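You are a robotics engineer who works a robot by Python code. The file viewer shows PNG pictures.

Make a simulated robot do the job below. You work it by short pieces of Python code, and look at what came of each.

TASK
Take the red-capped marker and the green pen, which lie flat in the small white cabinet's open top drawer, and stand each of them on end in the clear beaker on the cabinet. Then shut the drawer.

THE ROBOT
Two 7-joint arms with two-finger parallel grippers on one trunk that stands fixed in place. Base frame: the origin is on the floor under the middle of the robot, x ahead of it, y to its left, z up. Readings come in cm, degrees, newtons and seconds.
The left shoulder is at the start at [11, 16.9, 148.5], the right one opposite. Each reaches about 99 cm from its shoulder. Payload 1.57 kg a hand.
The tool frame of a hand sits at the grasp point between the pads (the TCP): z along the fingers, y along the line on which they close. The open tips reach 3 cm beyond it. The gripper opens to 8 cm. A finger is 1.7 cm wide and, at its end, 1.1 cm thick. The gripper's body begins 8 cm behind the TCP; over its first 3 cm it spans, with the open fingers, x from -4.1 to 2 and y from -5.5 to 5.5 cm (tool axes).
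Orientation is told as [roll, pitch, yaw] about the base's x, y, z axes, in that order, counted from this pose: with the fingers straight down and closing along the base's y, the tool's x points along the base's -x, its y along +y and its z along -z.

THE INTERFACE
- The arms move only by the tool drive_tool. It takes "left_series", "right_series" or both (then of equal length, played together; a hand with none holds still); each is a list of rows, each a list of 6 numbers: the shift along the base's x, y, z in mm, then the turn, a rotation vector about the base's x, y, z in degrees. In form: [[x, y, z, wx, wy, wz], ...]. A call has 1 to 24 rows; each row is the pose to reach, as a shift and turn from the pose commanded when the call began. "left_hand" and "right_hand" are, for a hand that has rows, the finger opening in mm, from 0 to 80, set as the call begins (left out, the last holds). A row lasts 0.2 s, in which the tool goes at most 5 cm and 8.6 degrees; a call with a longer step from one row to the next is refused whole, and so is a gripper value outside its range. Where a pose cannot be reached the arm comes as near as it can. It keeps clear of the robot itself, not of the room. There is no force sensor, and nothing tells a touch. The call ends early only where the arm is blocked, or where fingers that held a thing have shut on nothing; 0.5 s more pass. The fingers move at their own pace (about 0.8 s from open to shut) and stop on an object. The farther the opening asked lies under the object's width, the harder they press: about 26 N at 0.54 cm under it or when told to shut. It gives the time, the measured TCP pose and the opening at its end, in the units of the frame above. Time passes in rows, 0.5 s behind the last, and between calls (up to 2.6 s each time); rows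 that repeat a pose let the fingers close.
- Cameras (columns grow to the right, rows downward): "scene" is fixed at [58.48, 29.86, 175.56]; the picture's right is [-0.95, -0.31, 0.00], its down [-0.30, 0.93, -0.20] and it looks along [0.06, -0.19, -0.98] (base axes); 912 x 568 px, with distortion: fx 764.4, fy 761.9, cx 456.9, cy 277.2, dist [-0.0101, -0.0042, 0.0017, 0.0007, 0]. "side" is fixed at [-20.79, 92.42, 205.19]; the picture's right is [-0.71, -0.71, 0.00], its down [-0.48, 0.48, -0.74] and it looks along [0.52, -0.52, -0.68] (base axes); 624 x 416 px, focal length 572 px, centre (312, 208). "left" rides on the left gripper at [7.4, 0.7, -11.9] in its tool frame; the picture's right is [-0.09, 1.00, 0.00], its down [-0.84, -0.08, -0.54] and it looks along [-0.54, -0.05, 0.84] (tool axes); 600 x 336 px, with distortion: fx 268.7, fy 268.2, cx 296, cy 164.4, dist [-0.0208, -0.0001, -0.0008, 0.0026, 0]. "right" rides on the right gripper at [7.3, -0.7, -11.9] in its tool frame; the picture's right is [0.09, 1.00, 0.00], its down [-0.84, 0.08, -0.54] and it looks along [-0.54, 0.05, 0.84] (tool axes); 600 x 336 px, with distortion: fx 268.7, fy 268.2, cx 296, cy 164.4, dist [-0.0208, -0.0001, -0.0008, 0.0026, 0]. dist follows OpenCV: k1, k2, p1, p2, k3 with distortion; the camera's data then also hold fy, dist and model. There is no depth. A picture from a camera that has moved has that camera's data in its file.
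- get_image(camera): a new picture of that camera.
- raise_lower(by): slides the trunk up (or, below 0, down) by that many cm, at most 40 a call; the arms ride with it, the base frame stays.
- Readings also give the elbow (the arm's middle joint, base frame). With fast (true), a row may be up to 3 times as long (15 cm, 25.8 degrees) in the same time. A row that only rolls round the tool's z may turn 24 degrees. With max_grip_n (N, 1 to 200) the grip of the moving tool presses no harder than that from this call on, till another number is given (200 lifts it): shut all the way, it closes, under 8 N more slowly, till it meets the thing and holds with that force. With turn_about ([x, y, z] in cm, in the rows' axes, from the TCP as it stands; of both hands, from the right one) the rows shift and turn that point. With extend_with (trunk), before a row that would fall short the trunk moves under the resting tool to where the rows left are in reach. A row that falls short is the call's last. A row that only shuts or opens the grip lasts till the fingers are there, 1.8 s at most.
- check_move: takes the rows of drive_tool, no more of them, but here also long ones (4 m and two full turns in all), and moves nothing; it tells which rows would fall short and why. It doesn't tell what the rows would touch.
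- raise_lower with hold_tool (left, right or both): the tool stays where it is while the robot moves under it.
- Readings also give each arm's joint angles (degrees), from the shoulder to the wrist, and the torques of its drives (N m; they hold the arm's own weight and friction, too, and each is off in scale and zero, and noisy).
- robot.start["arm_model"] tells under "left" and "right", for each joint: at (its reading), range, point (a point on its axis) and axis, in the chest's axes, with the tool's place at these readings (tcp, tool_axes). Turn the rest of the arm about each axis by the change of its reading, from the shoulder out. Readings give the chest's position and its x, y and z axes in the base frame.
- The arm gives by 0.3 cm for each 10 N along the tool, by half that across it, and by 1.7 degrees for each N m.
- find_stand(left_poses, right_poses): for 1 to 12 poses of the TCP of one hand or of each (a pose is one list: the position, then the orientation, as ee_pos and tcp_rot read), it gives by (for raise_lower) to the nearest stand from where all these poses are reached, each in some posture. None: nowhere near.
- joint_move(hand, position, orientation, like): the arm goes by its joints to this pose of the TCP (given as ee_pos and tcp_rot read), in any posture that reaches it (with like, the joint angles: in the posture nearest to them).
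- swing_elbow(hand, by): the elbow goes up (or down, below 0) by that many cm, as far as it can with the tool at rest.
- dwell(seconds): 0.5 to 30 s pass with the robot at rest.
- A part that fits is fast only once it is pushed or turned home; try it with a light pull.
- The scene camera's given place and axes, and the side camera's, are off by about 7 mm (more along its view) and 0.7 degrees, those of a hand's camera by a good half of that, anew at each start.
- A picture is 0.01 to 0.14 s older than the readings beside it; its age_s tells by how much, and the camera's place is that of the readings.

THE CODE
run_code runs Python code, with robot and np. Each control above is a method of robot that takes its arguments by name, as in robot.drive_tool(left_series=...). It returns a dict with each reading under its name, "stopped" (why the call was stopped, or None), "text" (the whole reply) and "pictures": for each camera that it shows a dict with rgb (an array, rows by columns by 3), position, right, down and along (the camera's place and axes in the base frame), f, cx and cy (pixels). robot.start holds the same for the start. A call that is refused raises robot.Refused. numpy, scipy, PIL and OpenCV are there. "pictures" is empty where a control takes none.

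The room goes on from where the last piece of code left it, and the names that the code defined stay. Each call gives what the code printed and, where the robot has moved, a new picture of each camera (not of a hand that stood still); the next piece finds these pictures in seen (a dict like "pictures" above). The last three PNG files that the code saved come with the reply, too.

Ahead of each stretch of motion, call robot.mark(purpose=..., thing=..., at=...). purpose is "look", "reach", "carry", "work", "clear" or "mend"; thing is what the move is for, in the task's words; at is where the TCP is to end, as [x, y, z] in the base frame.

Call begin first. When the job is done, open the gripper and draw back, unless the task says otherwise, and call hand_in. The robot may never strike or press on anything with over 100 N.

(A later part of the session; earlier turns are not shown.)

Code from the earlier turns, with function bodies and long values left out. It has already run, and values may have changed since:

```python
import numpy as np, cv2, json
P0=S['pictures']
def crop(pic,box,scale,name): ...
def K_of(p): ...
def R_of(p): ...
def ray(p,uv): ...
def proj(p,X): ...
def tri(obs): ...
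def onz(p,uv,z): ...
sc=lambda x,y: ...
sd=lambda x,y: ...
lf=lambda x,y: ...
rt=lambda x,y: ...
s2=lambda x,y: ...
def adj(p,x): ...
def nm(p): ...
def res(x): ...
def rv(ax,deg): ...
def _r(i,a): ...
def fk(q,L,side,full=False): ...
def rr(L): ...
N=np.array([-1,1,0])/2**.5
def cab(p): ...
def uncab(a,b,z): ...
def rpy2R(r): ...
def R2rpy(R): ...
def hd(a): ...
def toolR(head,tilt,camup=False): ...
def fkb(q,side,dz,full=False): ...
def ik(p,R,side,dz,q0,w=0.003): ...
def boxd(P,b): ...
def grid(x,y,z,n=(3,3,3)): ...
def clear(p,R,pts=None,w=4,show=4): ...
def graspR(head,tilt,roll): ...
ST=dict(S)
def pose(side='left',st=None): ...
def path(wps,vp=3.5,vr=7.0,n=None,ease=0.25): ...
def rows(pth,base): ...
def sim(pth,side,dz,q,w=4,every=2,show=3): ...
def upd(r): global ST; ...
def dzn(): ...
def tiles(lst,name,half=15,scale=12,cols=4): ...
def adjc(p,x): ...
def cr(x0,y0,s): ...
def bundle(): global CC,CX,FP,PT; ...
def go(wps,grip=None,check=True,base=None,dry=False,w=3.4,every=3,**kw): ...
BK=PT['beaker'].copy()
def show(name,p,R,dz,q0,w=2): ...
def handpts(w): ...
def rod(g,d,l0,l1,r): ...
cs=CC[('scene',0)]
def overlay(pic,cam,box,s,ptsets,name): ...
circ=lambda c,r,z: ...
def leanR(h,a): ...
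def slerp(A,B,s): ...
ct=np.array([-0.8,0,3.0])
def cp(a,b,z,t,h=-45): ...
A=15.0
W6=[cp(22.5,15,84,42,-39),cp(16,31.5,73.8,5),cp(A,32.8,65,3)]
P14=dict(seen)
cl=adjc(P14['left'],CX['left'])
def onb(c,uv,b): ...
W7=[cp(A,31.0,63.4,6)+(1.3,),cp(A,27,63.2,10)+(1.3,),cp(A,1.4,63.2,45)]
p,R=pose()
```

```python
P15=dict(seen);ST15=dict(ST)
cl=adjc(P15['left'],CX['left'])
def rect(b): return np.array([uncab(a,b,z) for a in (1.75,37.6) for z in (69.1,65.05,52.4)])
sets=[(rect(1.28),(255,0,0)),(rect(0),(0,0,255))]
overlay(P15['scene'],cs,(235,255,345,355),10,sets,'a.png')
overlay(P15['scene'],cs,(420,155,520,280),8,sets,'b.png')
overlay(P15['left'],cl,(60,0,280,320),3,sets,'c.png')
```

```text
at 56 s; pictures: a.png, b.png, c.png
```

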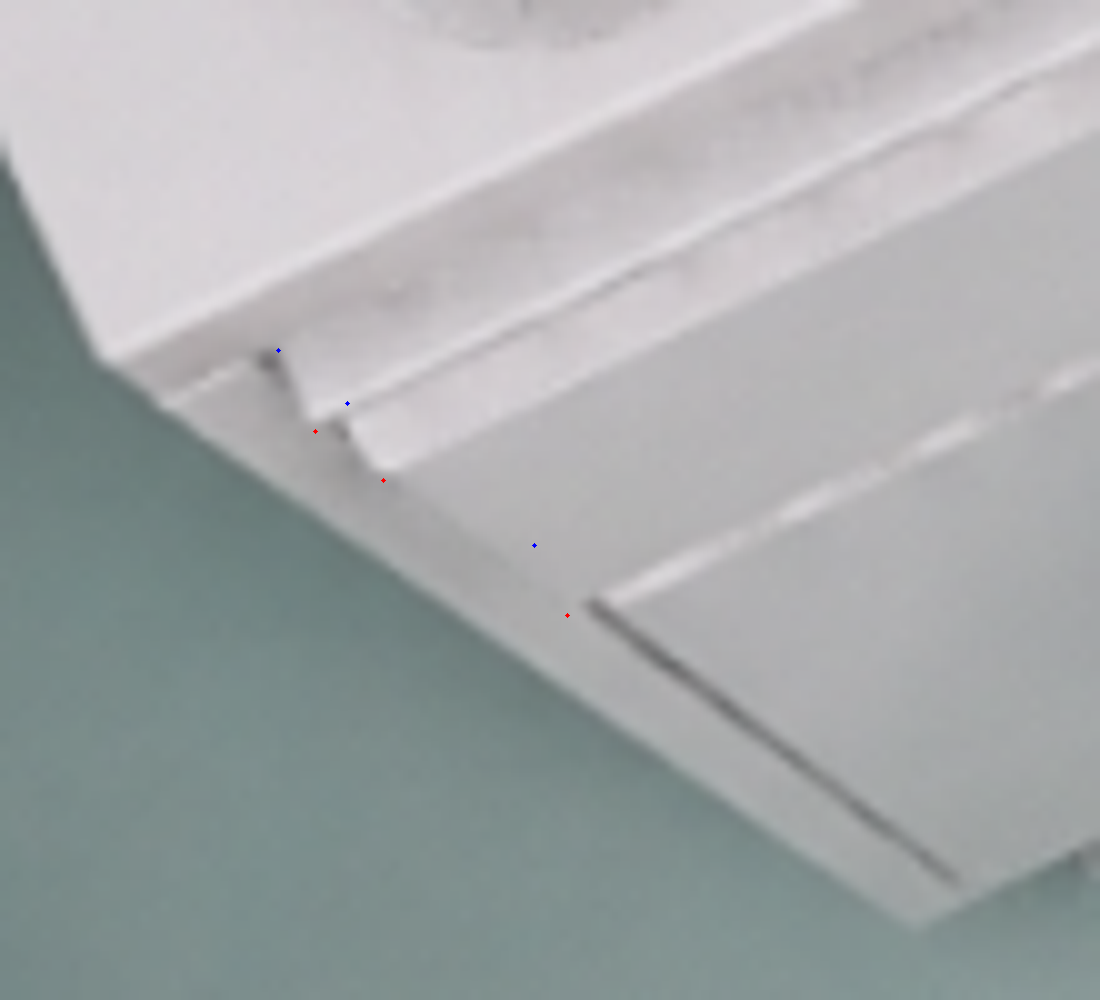

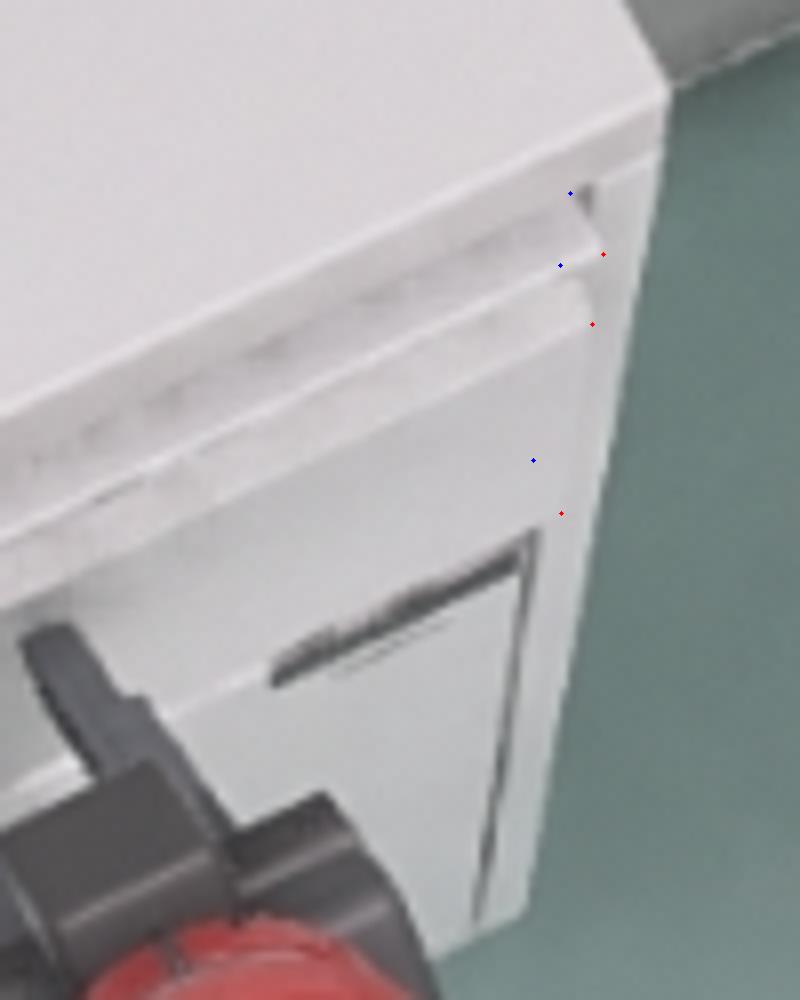

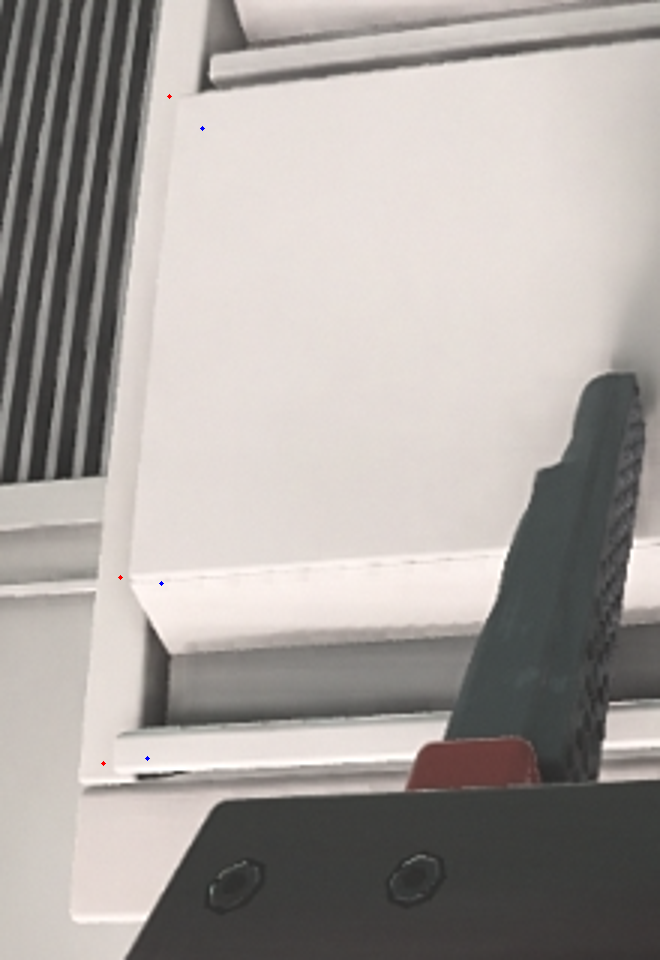

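```python
rw=[[float(x) for x in np.r_[-N*13*s,0,0,0]] for s in (.35,.65,.87,1)]
r=upd(robot.drive_tool(left_series=rw));print(r['stopped'])
p,R=pose();print(cab(p+R@ct))
a=robot.get_image(camera='scene')['pictures']['scene'];b=robot.get_image(camera='left')['pictures']['left']
overlay(a,cs,(235,255,345,355),10,sets,'a.png')
overlay(a,cs,(420,155,520,280),8,sets,'b.png')
overlay(b,adjc(b,CX['left']),(60,0,280,320),3,sets,'c.png')
```

```text
time: 57.2
left_ee_pos: [72.17, 4.65, 64.33]
left_tcp_rot: [-0.4, -44.6, -44.8]
left_gripper_width: 2.19
left_joint angles: [-8.4, 15.9, 5.6, 4.0, 58.3, -14.6, -79.6]
left_joint torques: [-1.63, 24.28, -1.16, 10.74, 1.49, 2.84, 0.04]
left_elbow: [42.82, 17.42, 91.86]
right_ee_pos: [63.93, -23.3, 96.21]
right_tcp_rot: [0.0, 0.1, 0.0]
right_gripper_width: 7.99
right_joint angles: [61.2, 28.7, -36.6, 7.3, -4.1, -39.4, 10.1]
right_joint torques: [-0.35, 8.64, -0.83, 3.7, 0.09, -0.02, -0.02]
right_elbow: [44.63, -26.49, 118.45]
left joints allow a turn about the tool's z of: [90.0, -280.0]
trunk travel left (down, up): [-62.9, 26.1]
chest position: [0.2, 0.02, 122.84]
chest axes: [[1.0, 0.0003, -0.0023], [-0.0003, 1.0, 0.0001], [0.0023, -0.0001, 1.0]]
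None
[15.13  0.39 62.76]
at 57 s; pictures: scene, left, side, a.png, b.png, c.png
```

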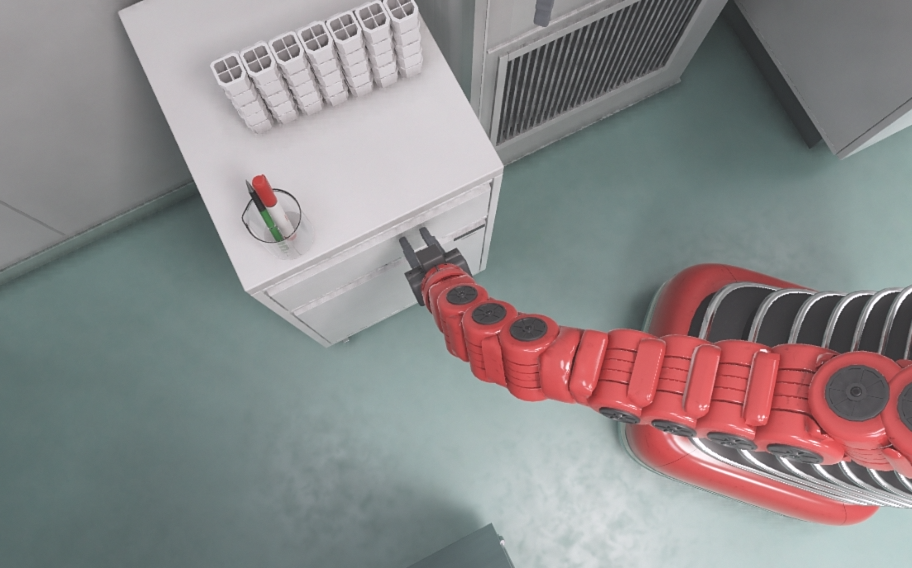

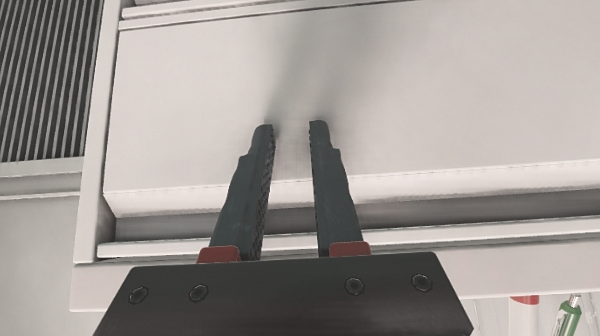

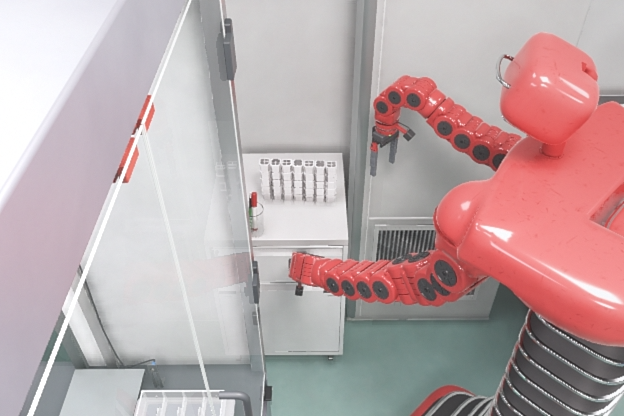

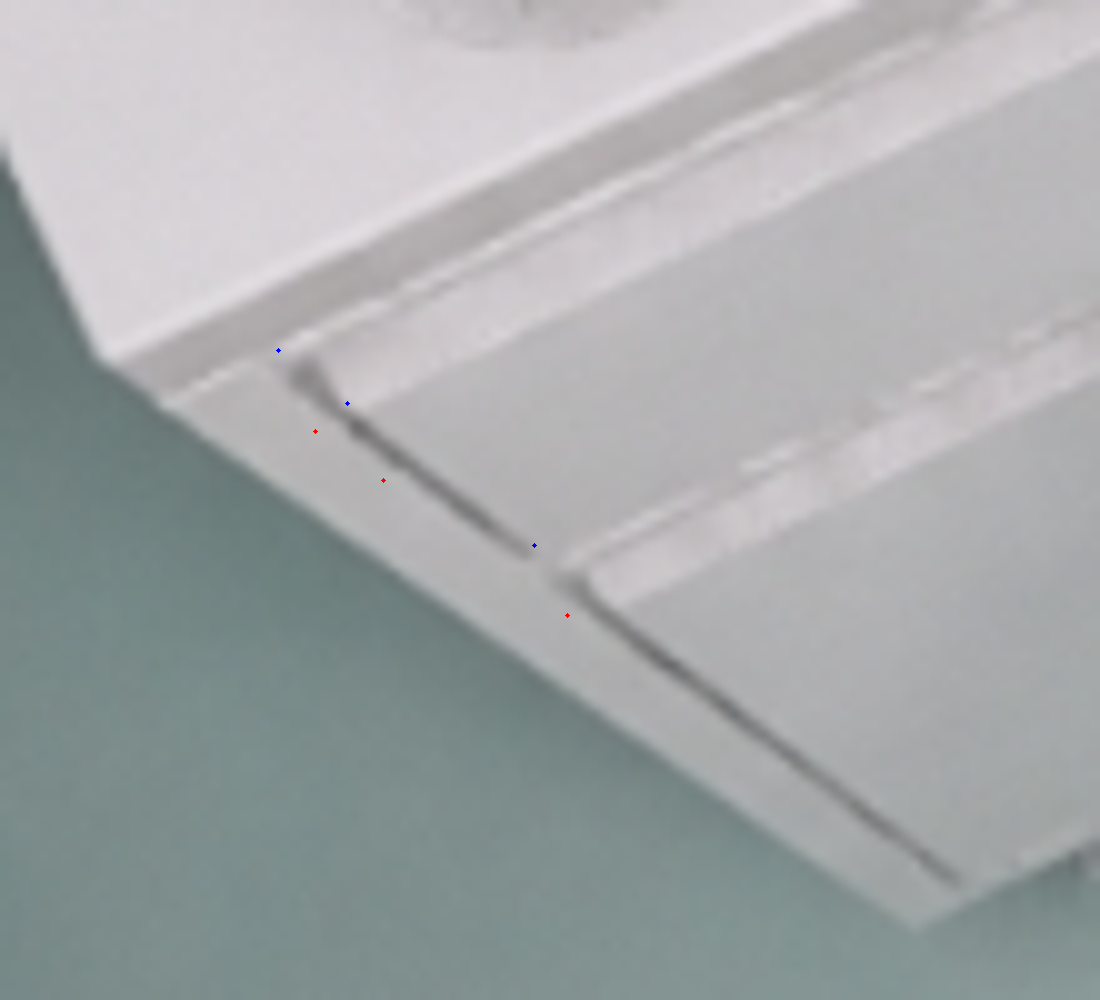

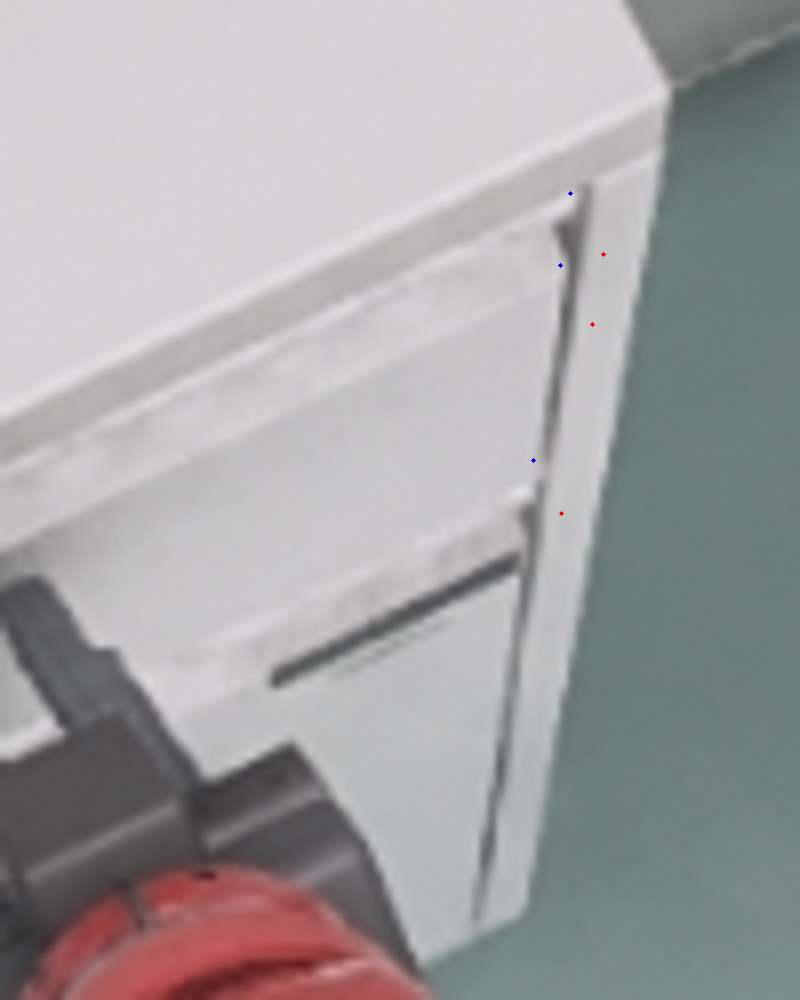

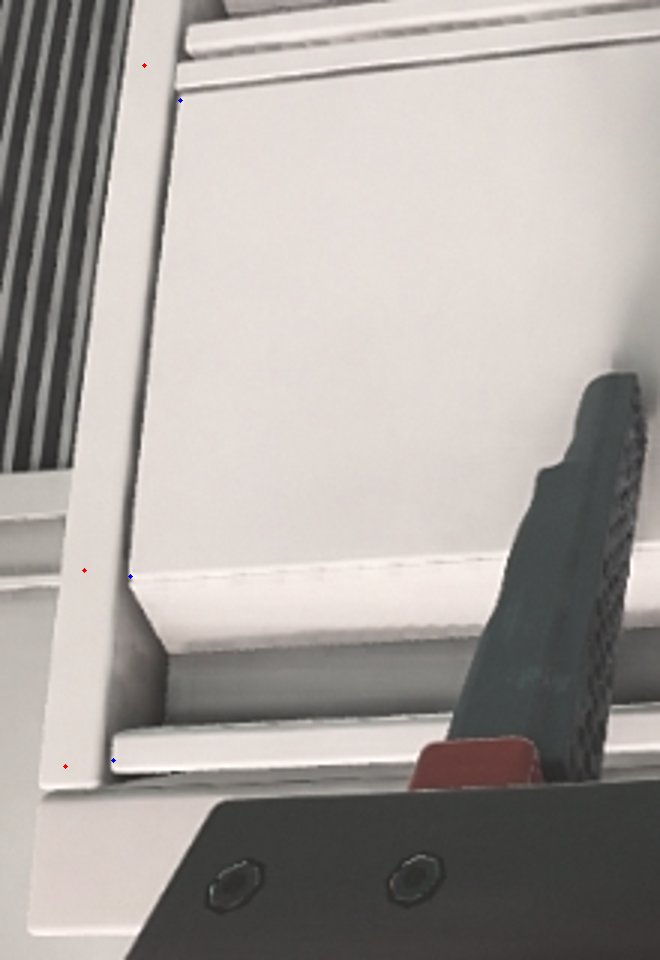

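```python
W8=[cp(A,13,69,36)]
sim(path([pose()]+W8,vp=3,ease=.15),'left',dzn(),ST['left_joint angles'],8,2,3)
robot.mark(purpose='clear',thing='drawer',at=[float(x) for x in W8[0][0].round(1)])
r=go(W8,grip=80,vp=3,ease=.15)
a=robot.get_image(camera='scene')['pictures']['scene'];b=robot.get_image(camera='side')['pictures']['side'];c=robot.get_image(camera='right')['pictures']['right']
overlay(a,cs,(215,150,520,360),4,[(rect(0),(0,0,255)),(circ(BK,3.45,BK[2]),(0,0,255))],'a.png')
crop(b,(220,140,370,370),4,'b.png');crop(c,(420,190,540,300),7,'c.png')
d=np.abs(a['rgb'][:140,200:430].astype(float).mean(2)-P0['scene']['rgb'][:140,200:430].astype(float).mean(2));print('stack diff',d.mean(),np.percentile(d,99))
```

```text
0 [71.   5.8 65.2] [-14.  13.  10.   8.  58. -17. -69.] 0.0 [(5.5, 'fing', 'sideR'), (5.5, 'fing', 'top'), (6.7, 'body', 'sideR')]
2 [67.8  9.  67.6] [-18.   9.  16.  14.  60. -20. -53.] 0.0 [(2.8, 'cam', 'front'), (5.7, 'fing', 'sideR'), (7.7, 'fing', 'top')]
4 [64.5 12.2 70.1] [-16.   7.  21.  18.  64. -23. -44.] 0.0 [(3.9, 'cam', 'front'), (6.3, 'fing', 'sideR'), (9.2, 'wrist', 'front')]
5 [63.3 13.3 71. ] [-14.   6.  22.  19.  65. -24. -41.] 0.0 [(4.9, 'cam', 'front'), (6.5, 'fing', 'sideR'), (9.4, 'body', 'front')]
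rows 6 max step 2.61 1.6
every row is in reach
time: 59.2
left_ee_pos: [63.4, 13.06, 70.91]
left_tcp_rot: [0.5, -36.2, -45.3]
left_gripper_width: 8.01
left_joint angles: [-13.7, 6.0, 21.3, 19.6, 63.8, -23.7, -41.6]
left_joint torques: [0.46, 10.94, 4.3, 2.89, 0.76, 0.44, -0.03]
left_elbow: [33.37, 26.46, 91.17]
right_ee_pos: [63.94, -23.36, 96.18]
right_tcp_rot: [0.0, 0.1, 0.0]
right_gripper_width: 7.99
right_joint angles: [61.3, 28.7, -36.7, 7.4, -4.2, -39.5, 10.1]
right_joint torques: [0.42, 8.1, -0.64, 2.97, -0.04, -0.09, 0.05]
right_elbow: [44.61, -26.51, 117.92]
left joints allow a turn about the tool's z of: [130.0, -220.0]
trunk travel left (down, up): [-62.9, 26.1]
chest position: [0.39, -0.08, 122.93]
chest axes: [[1.0, 0.0, -0.0029], [0.0, 1.0, 0.0002], [0.0029, -0.0002, 1.0]]
aim [63.34 13.28 70.96] [  0. -36. -45.] stopped None
stack diff 1.8707246376811595 6.333333333333314
at 59 s; pictures: scene, left, side, a.png, b.png, c.png
```

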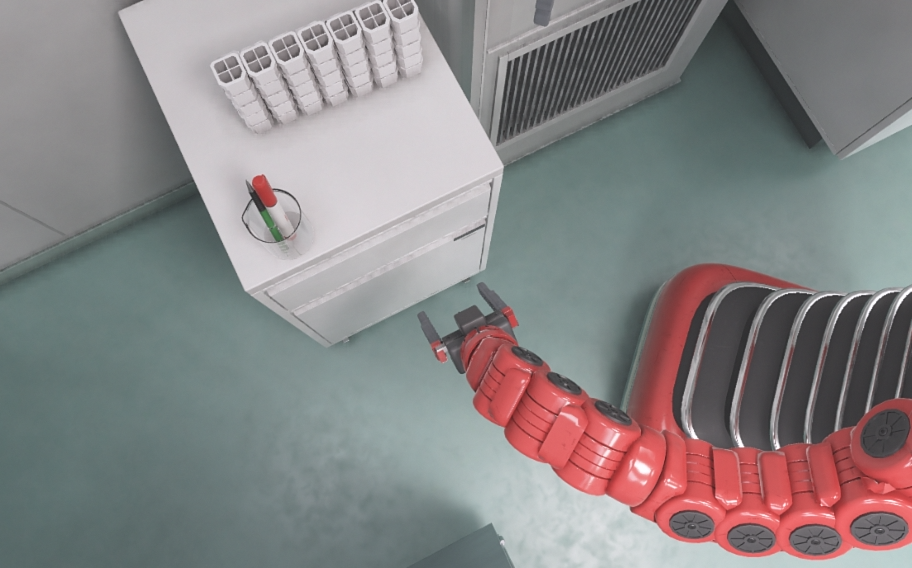

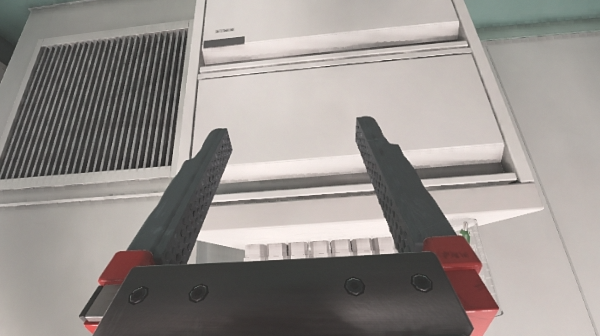

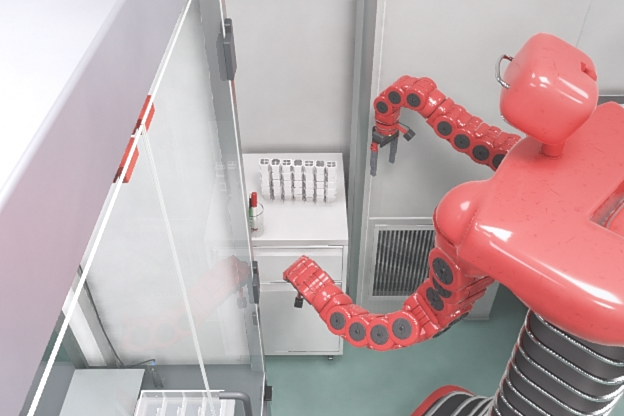

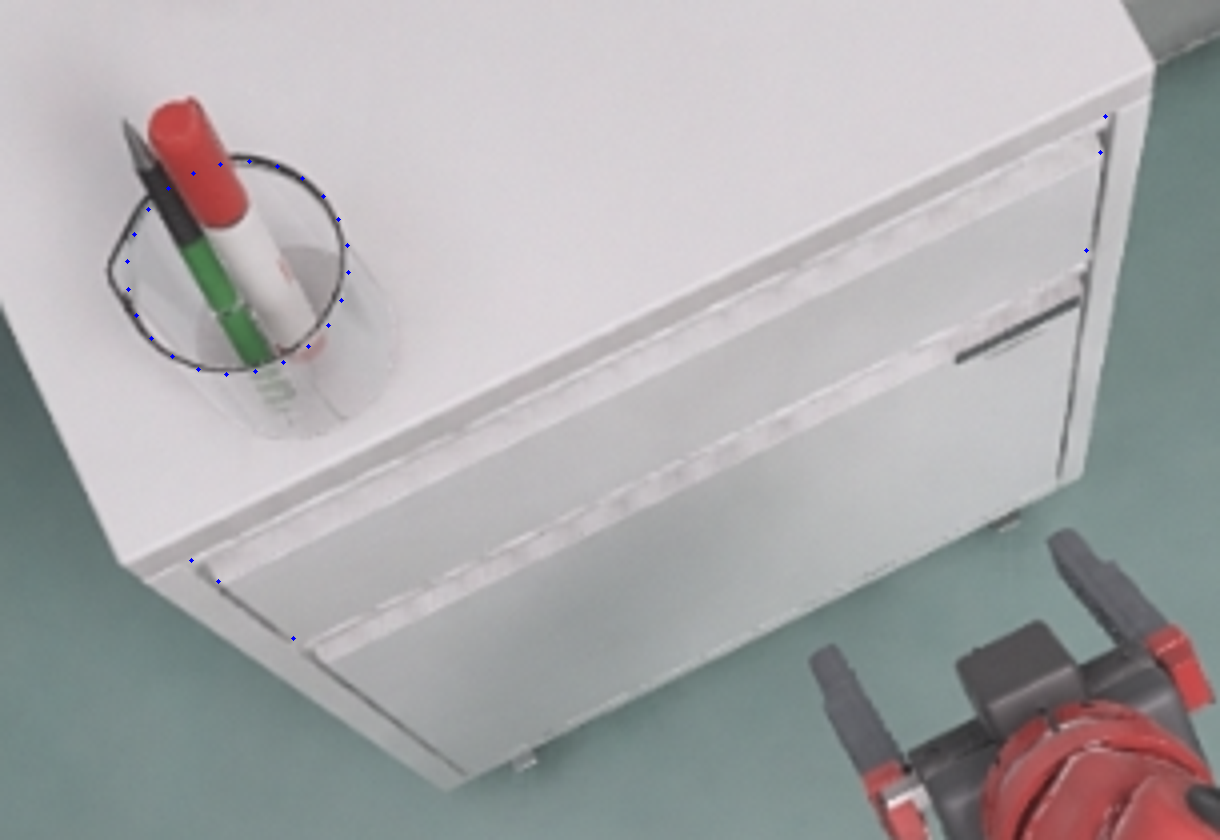

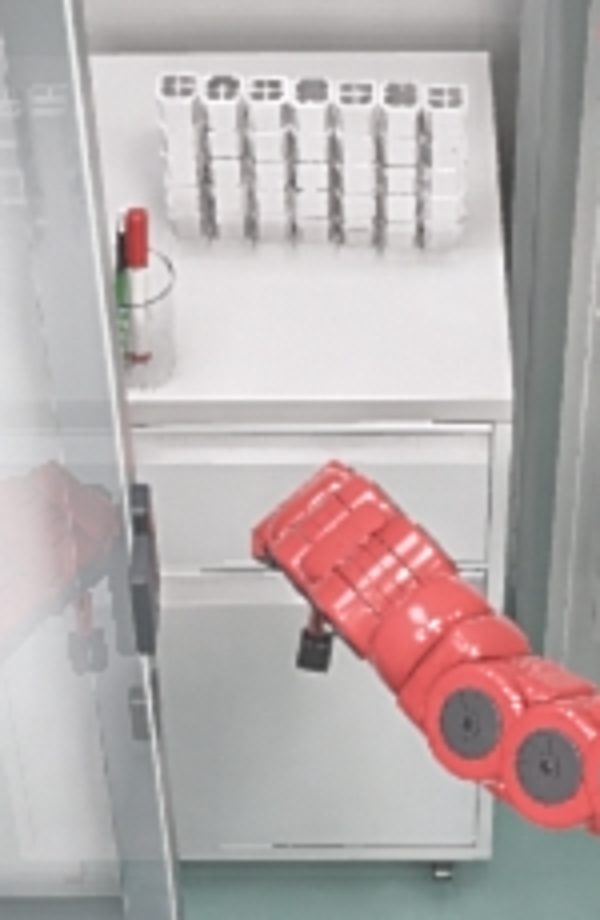

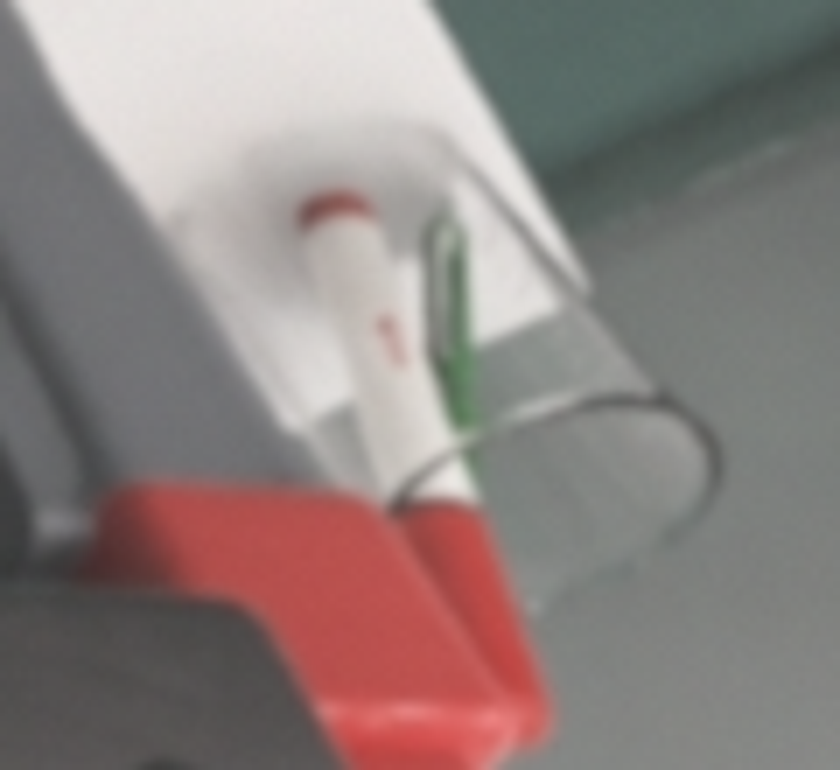

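Request:
hand_in()

```text
Handed in.
```

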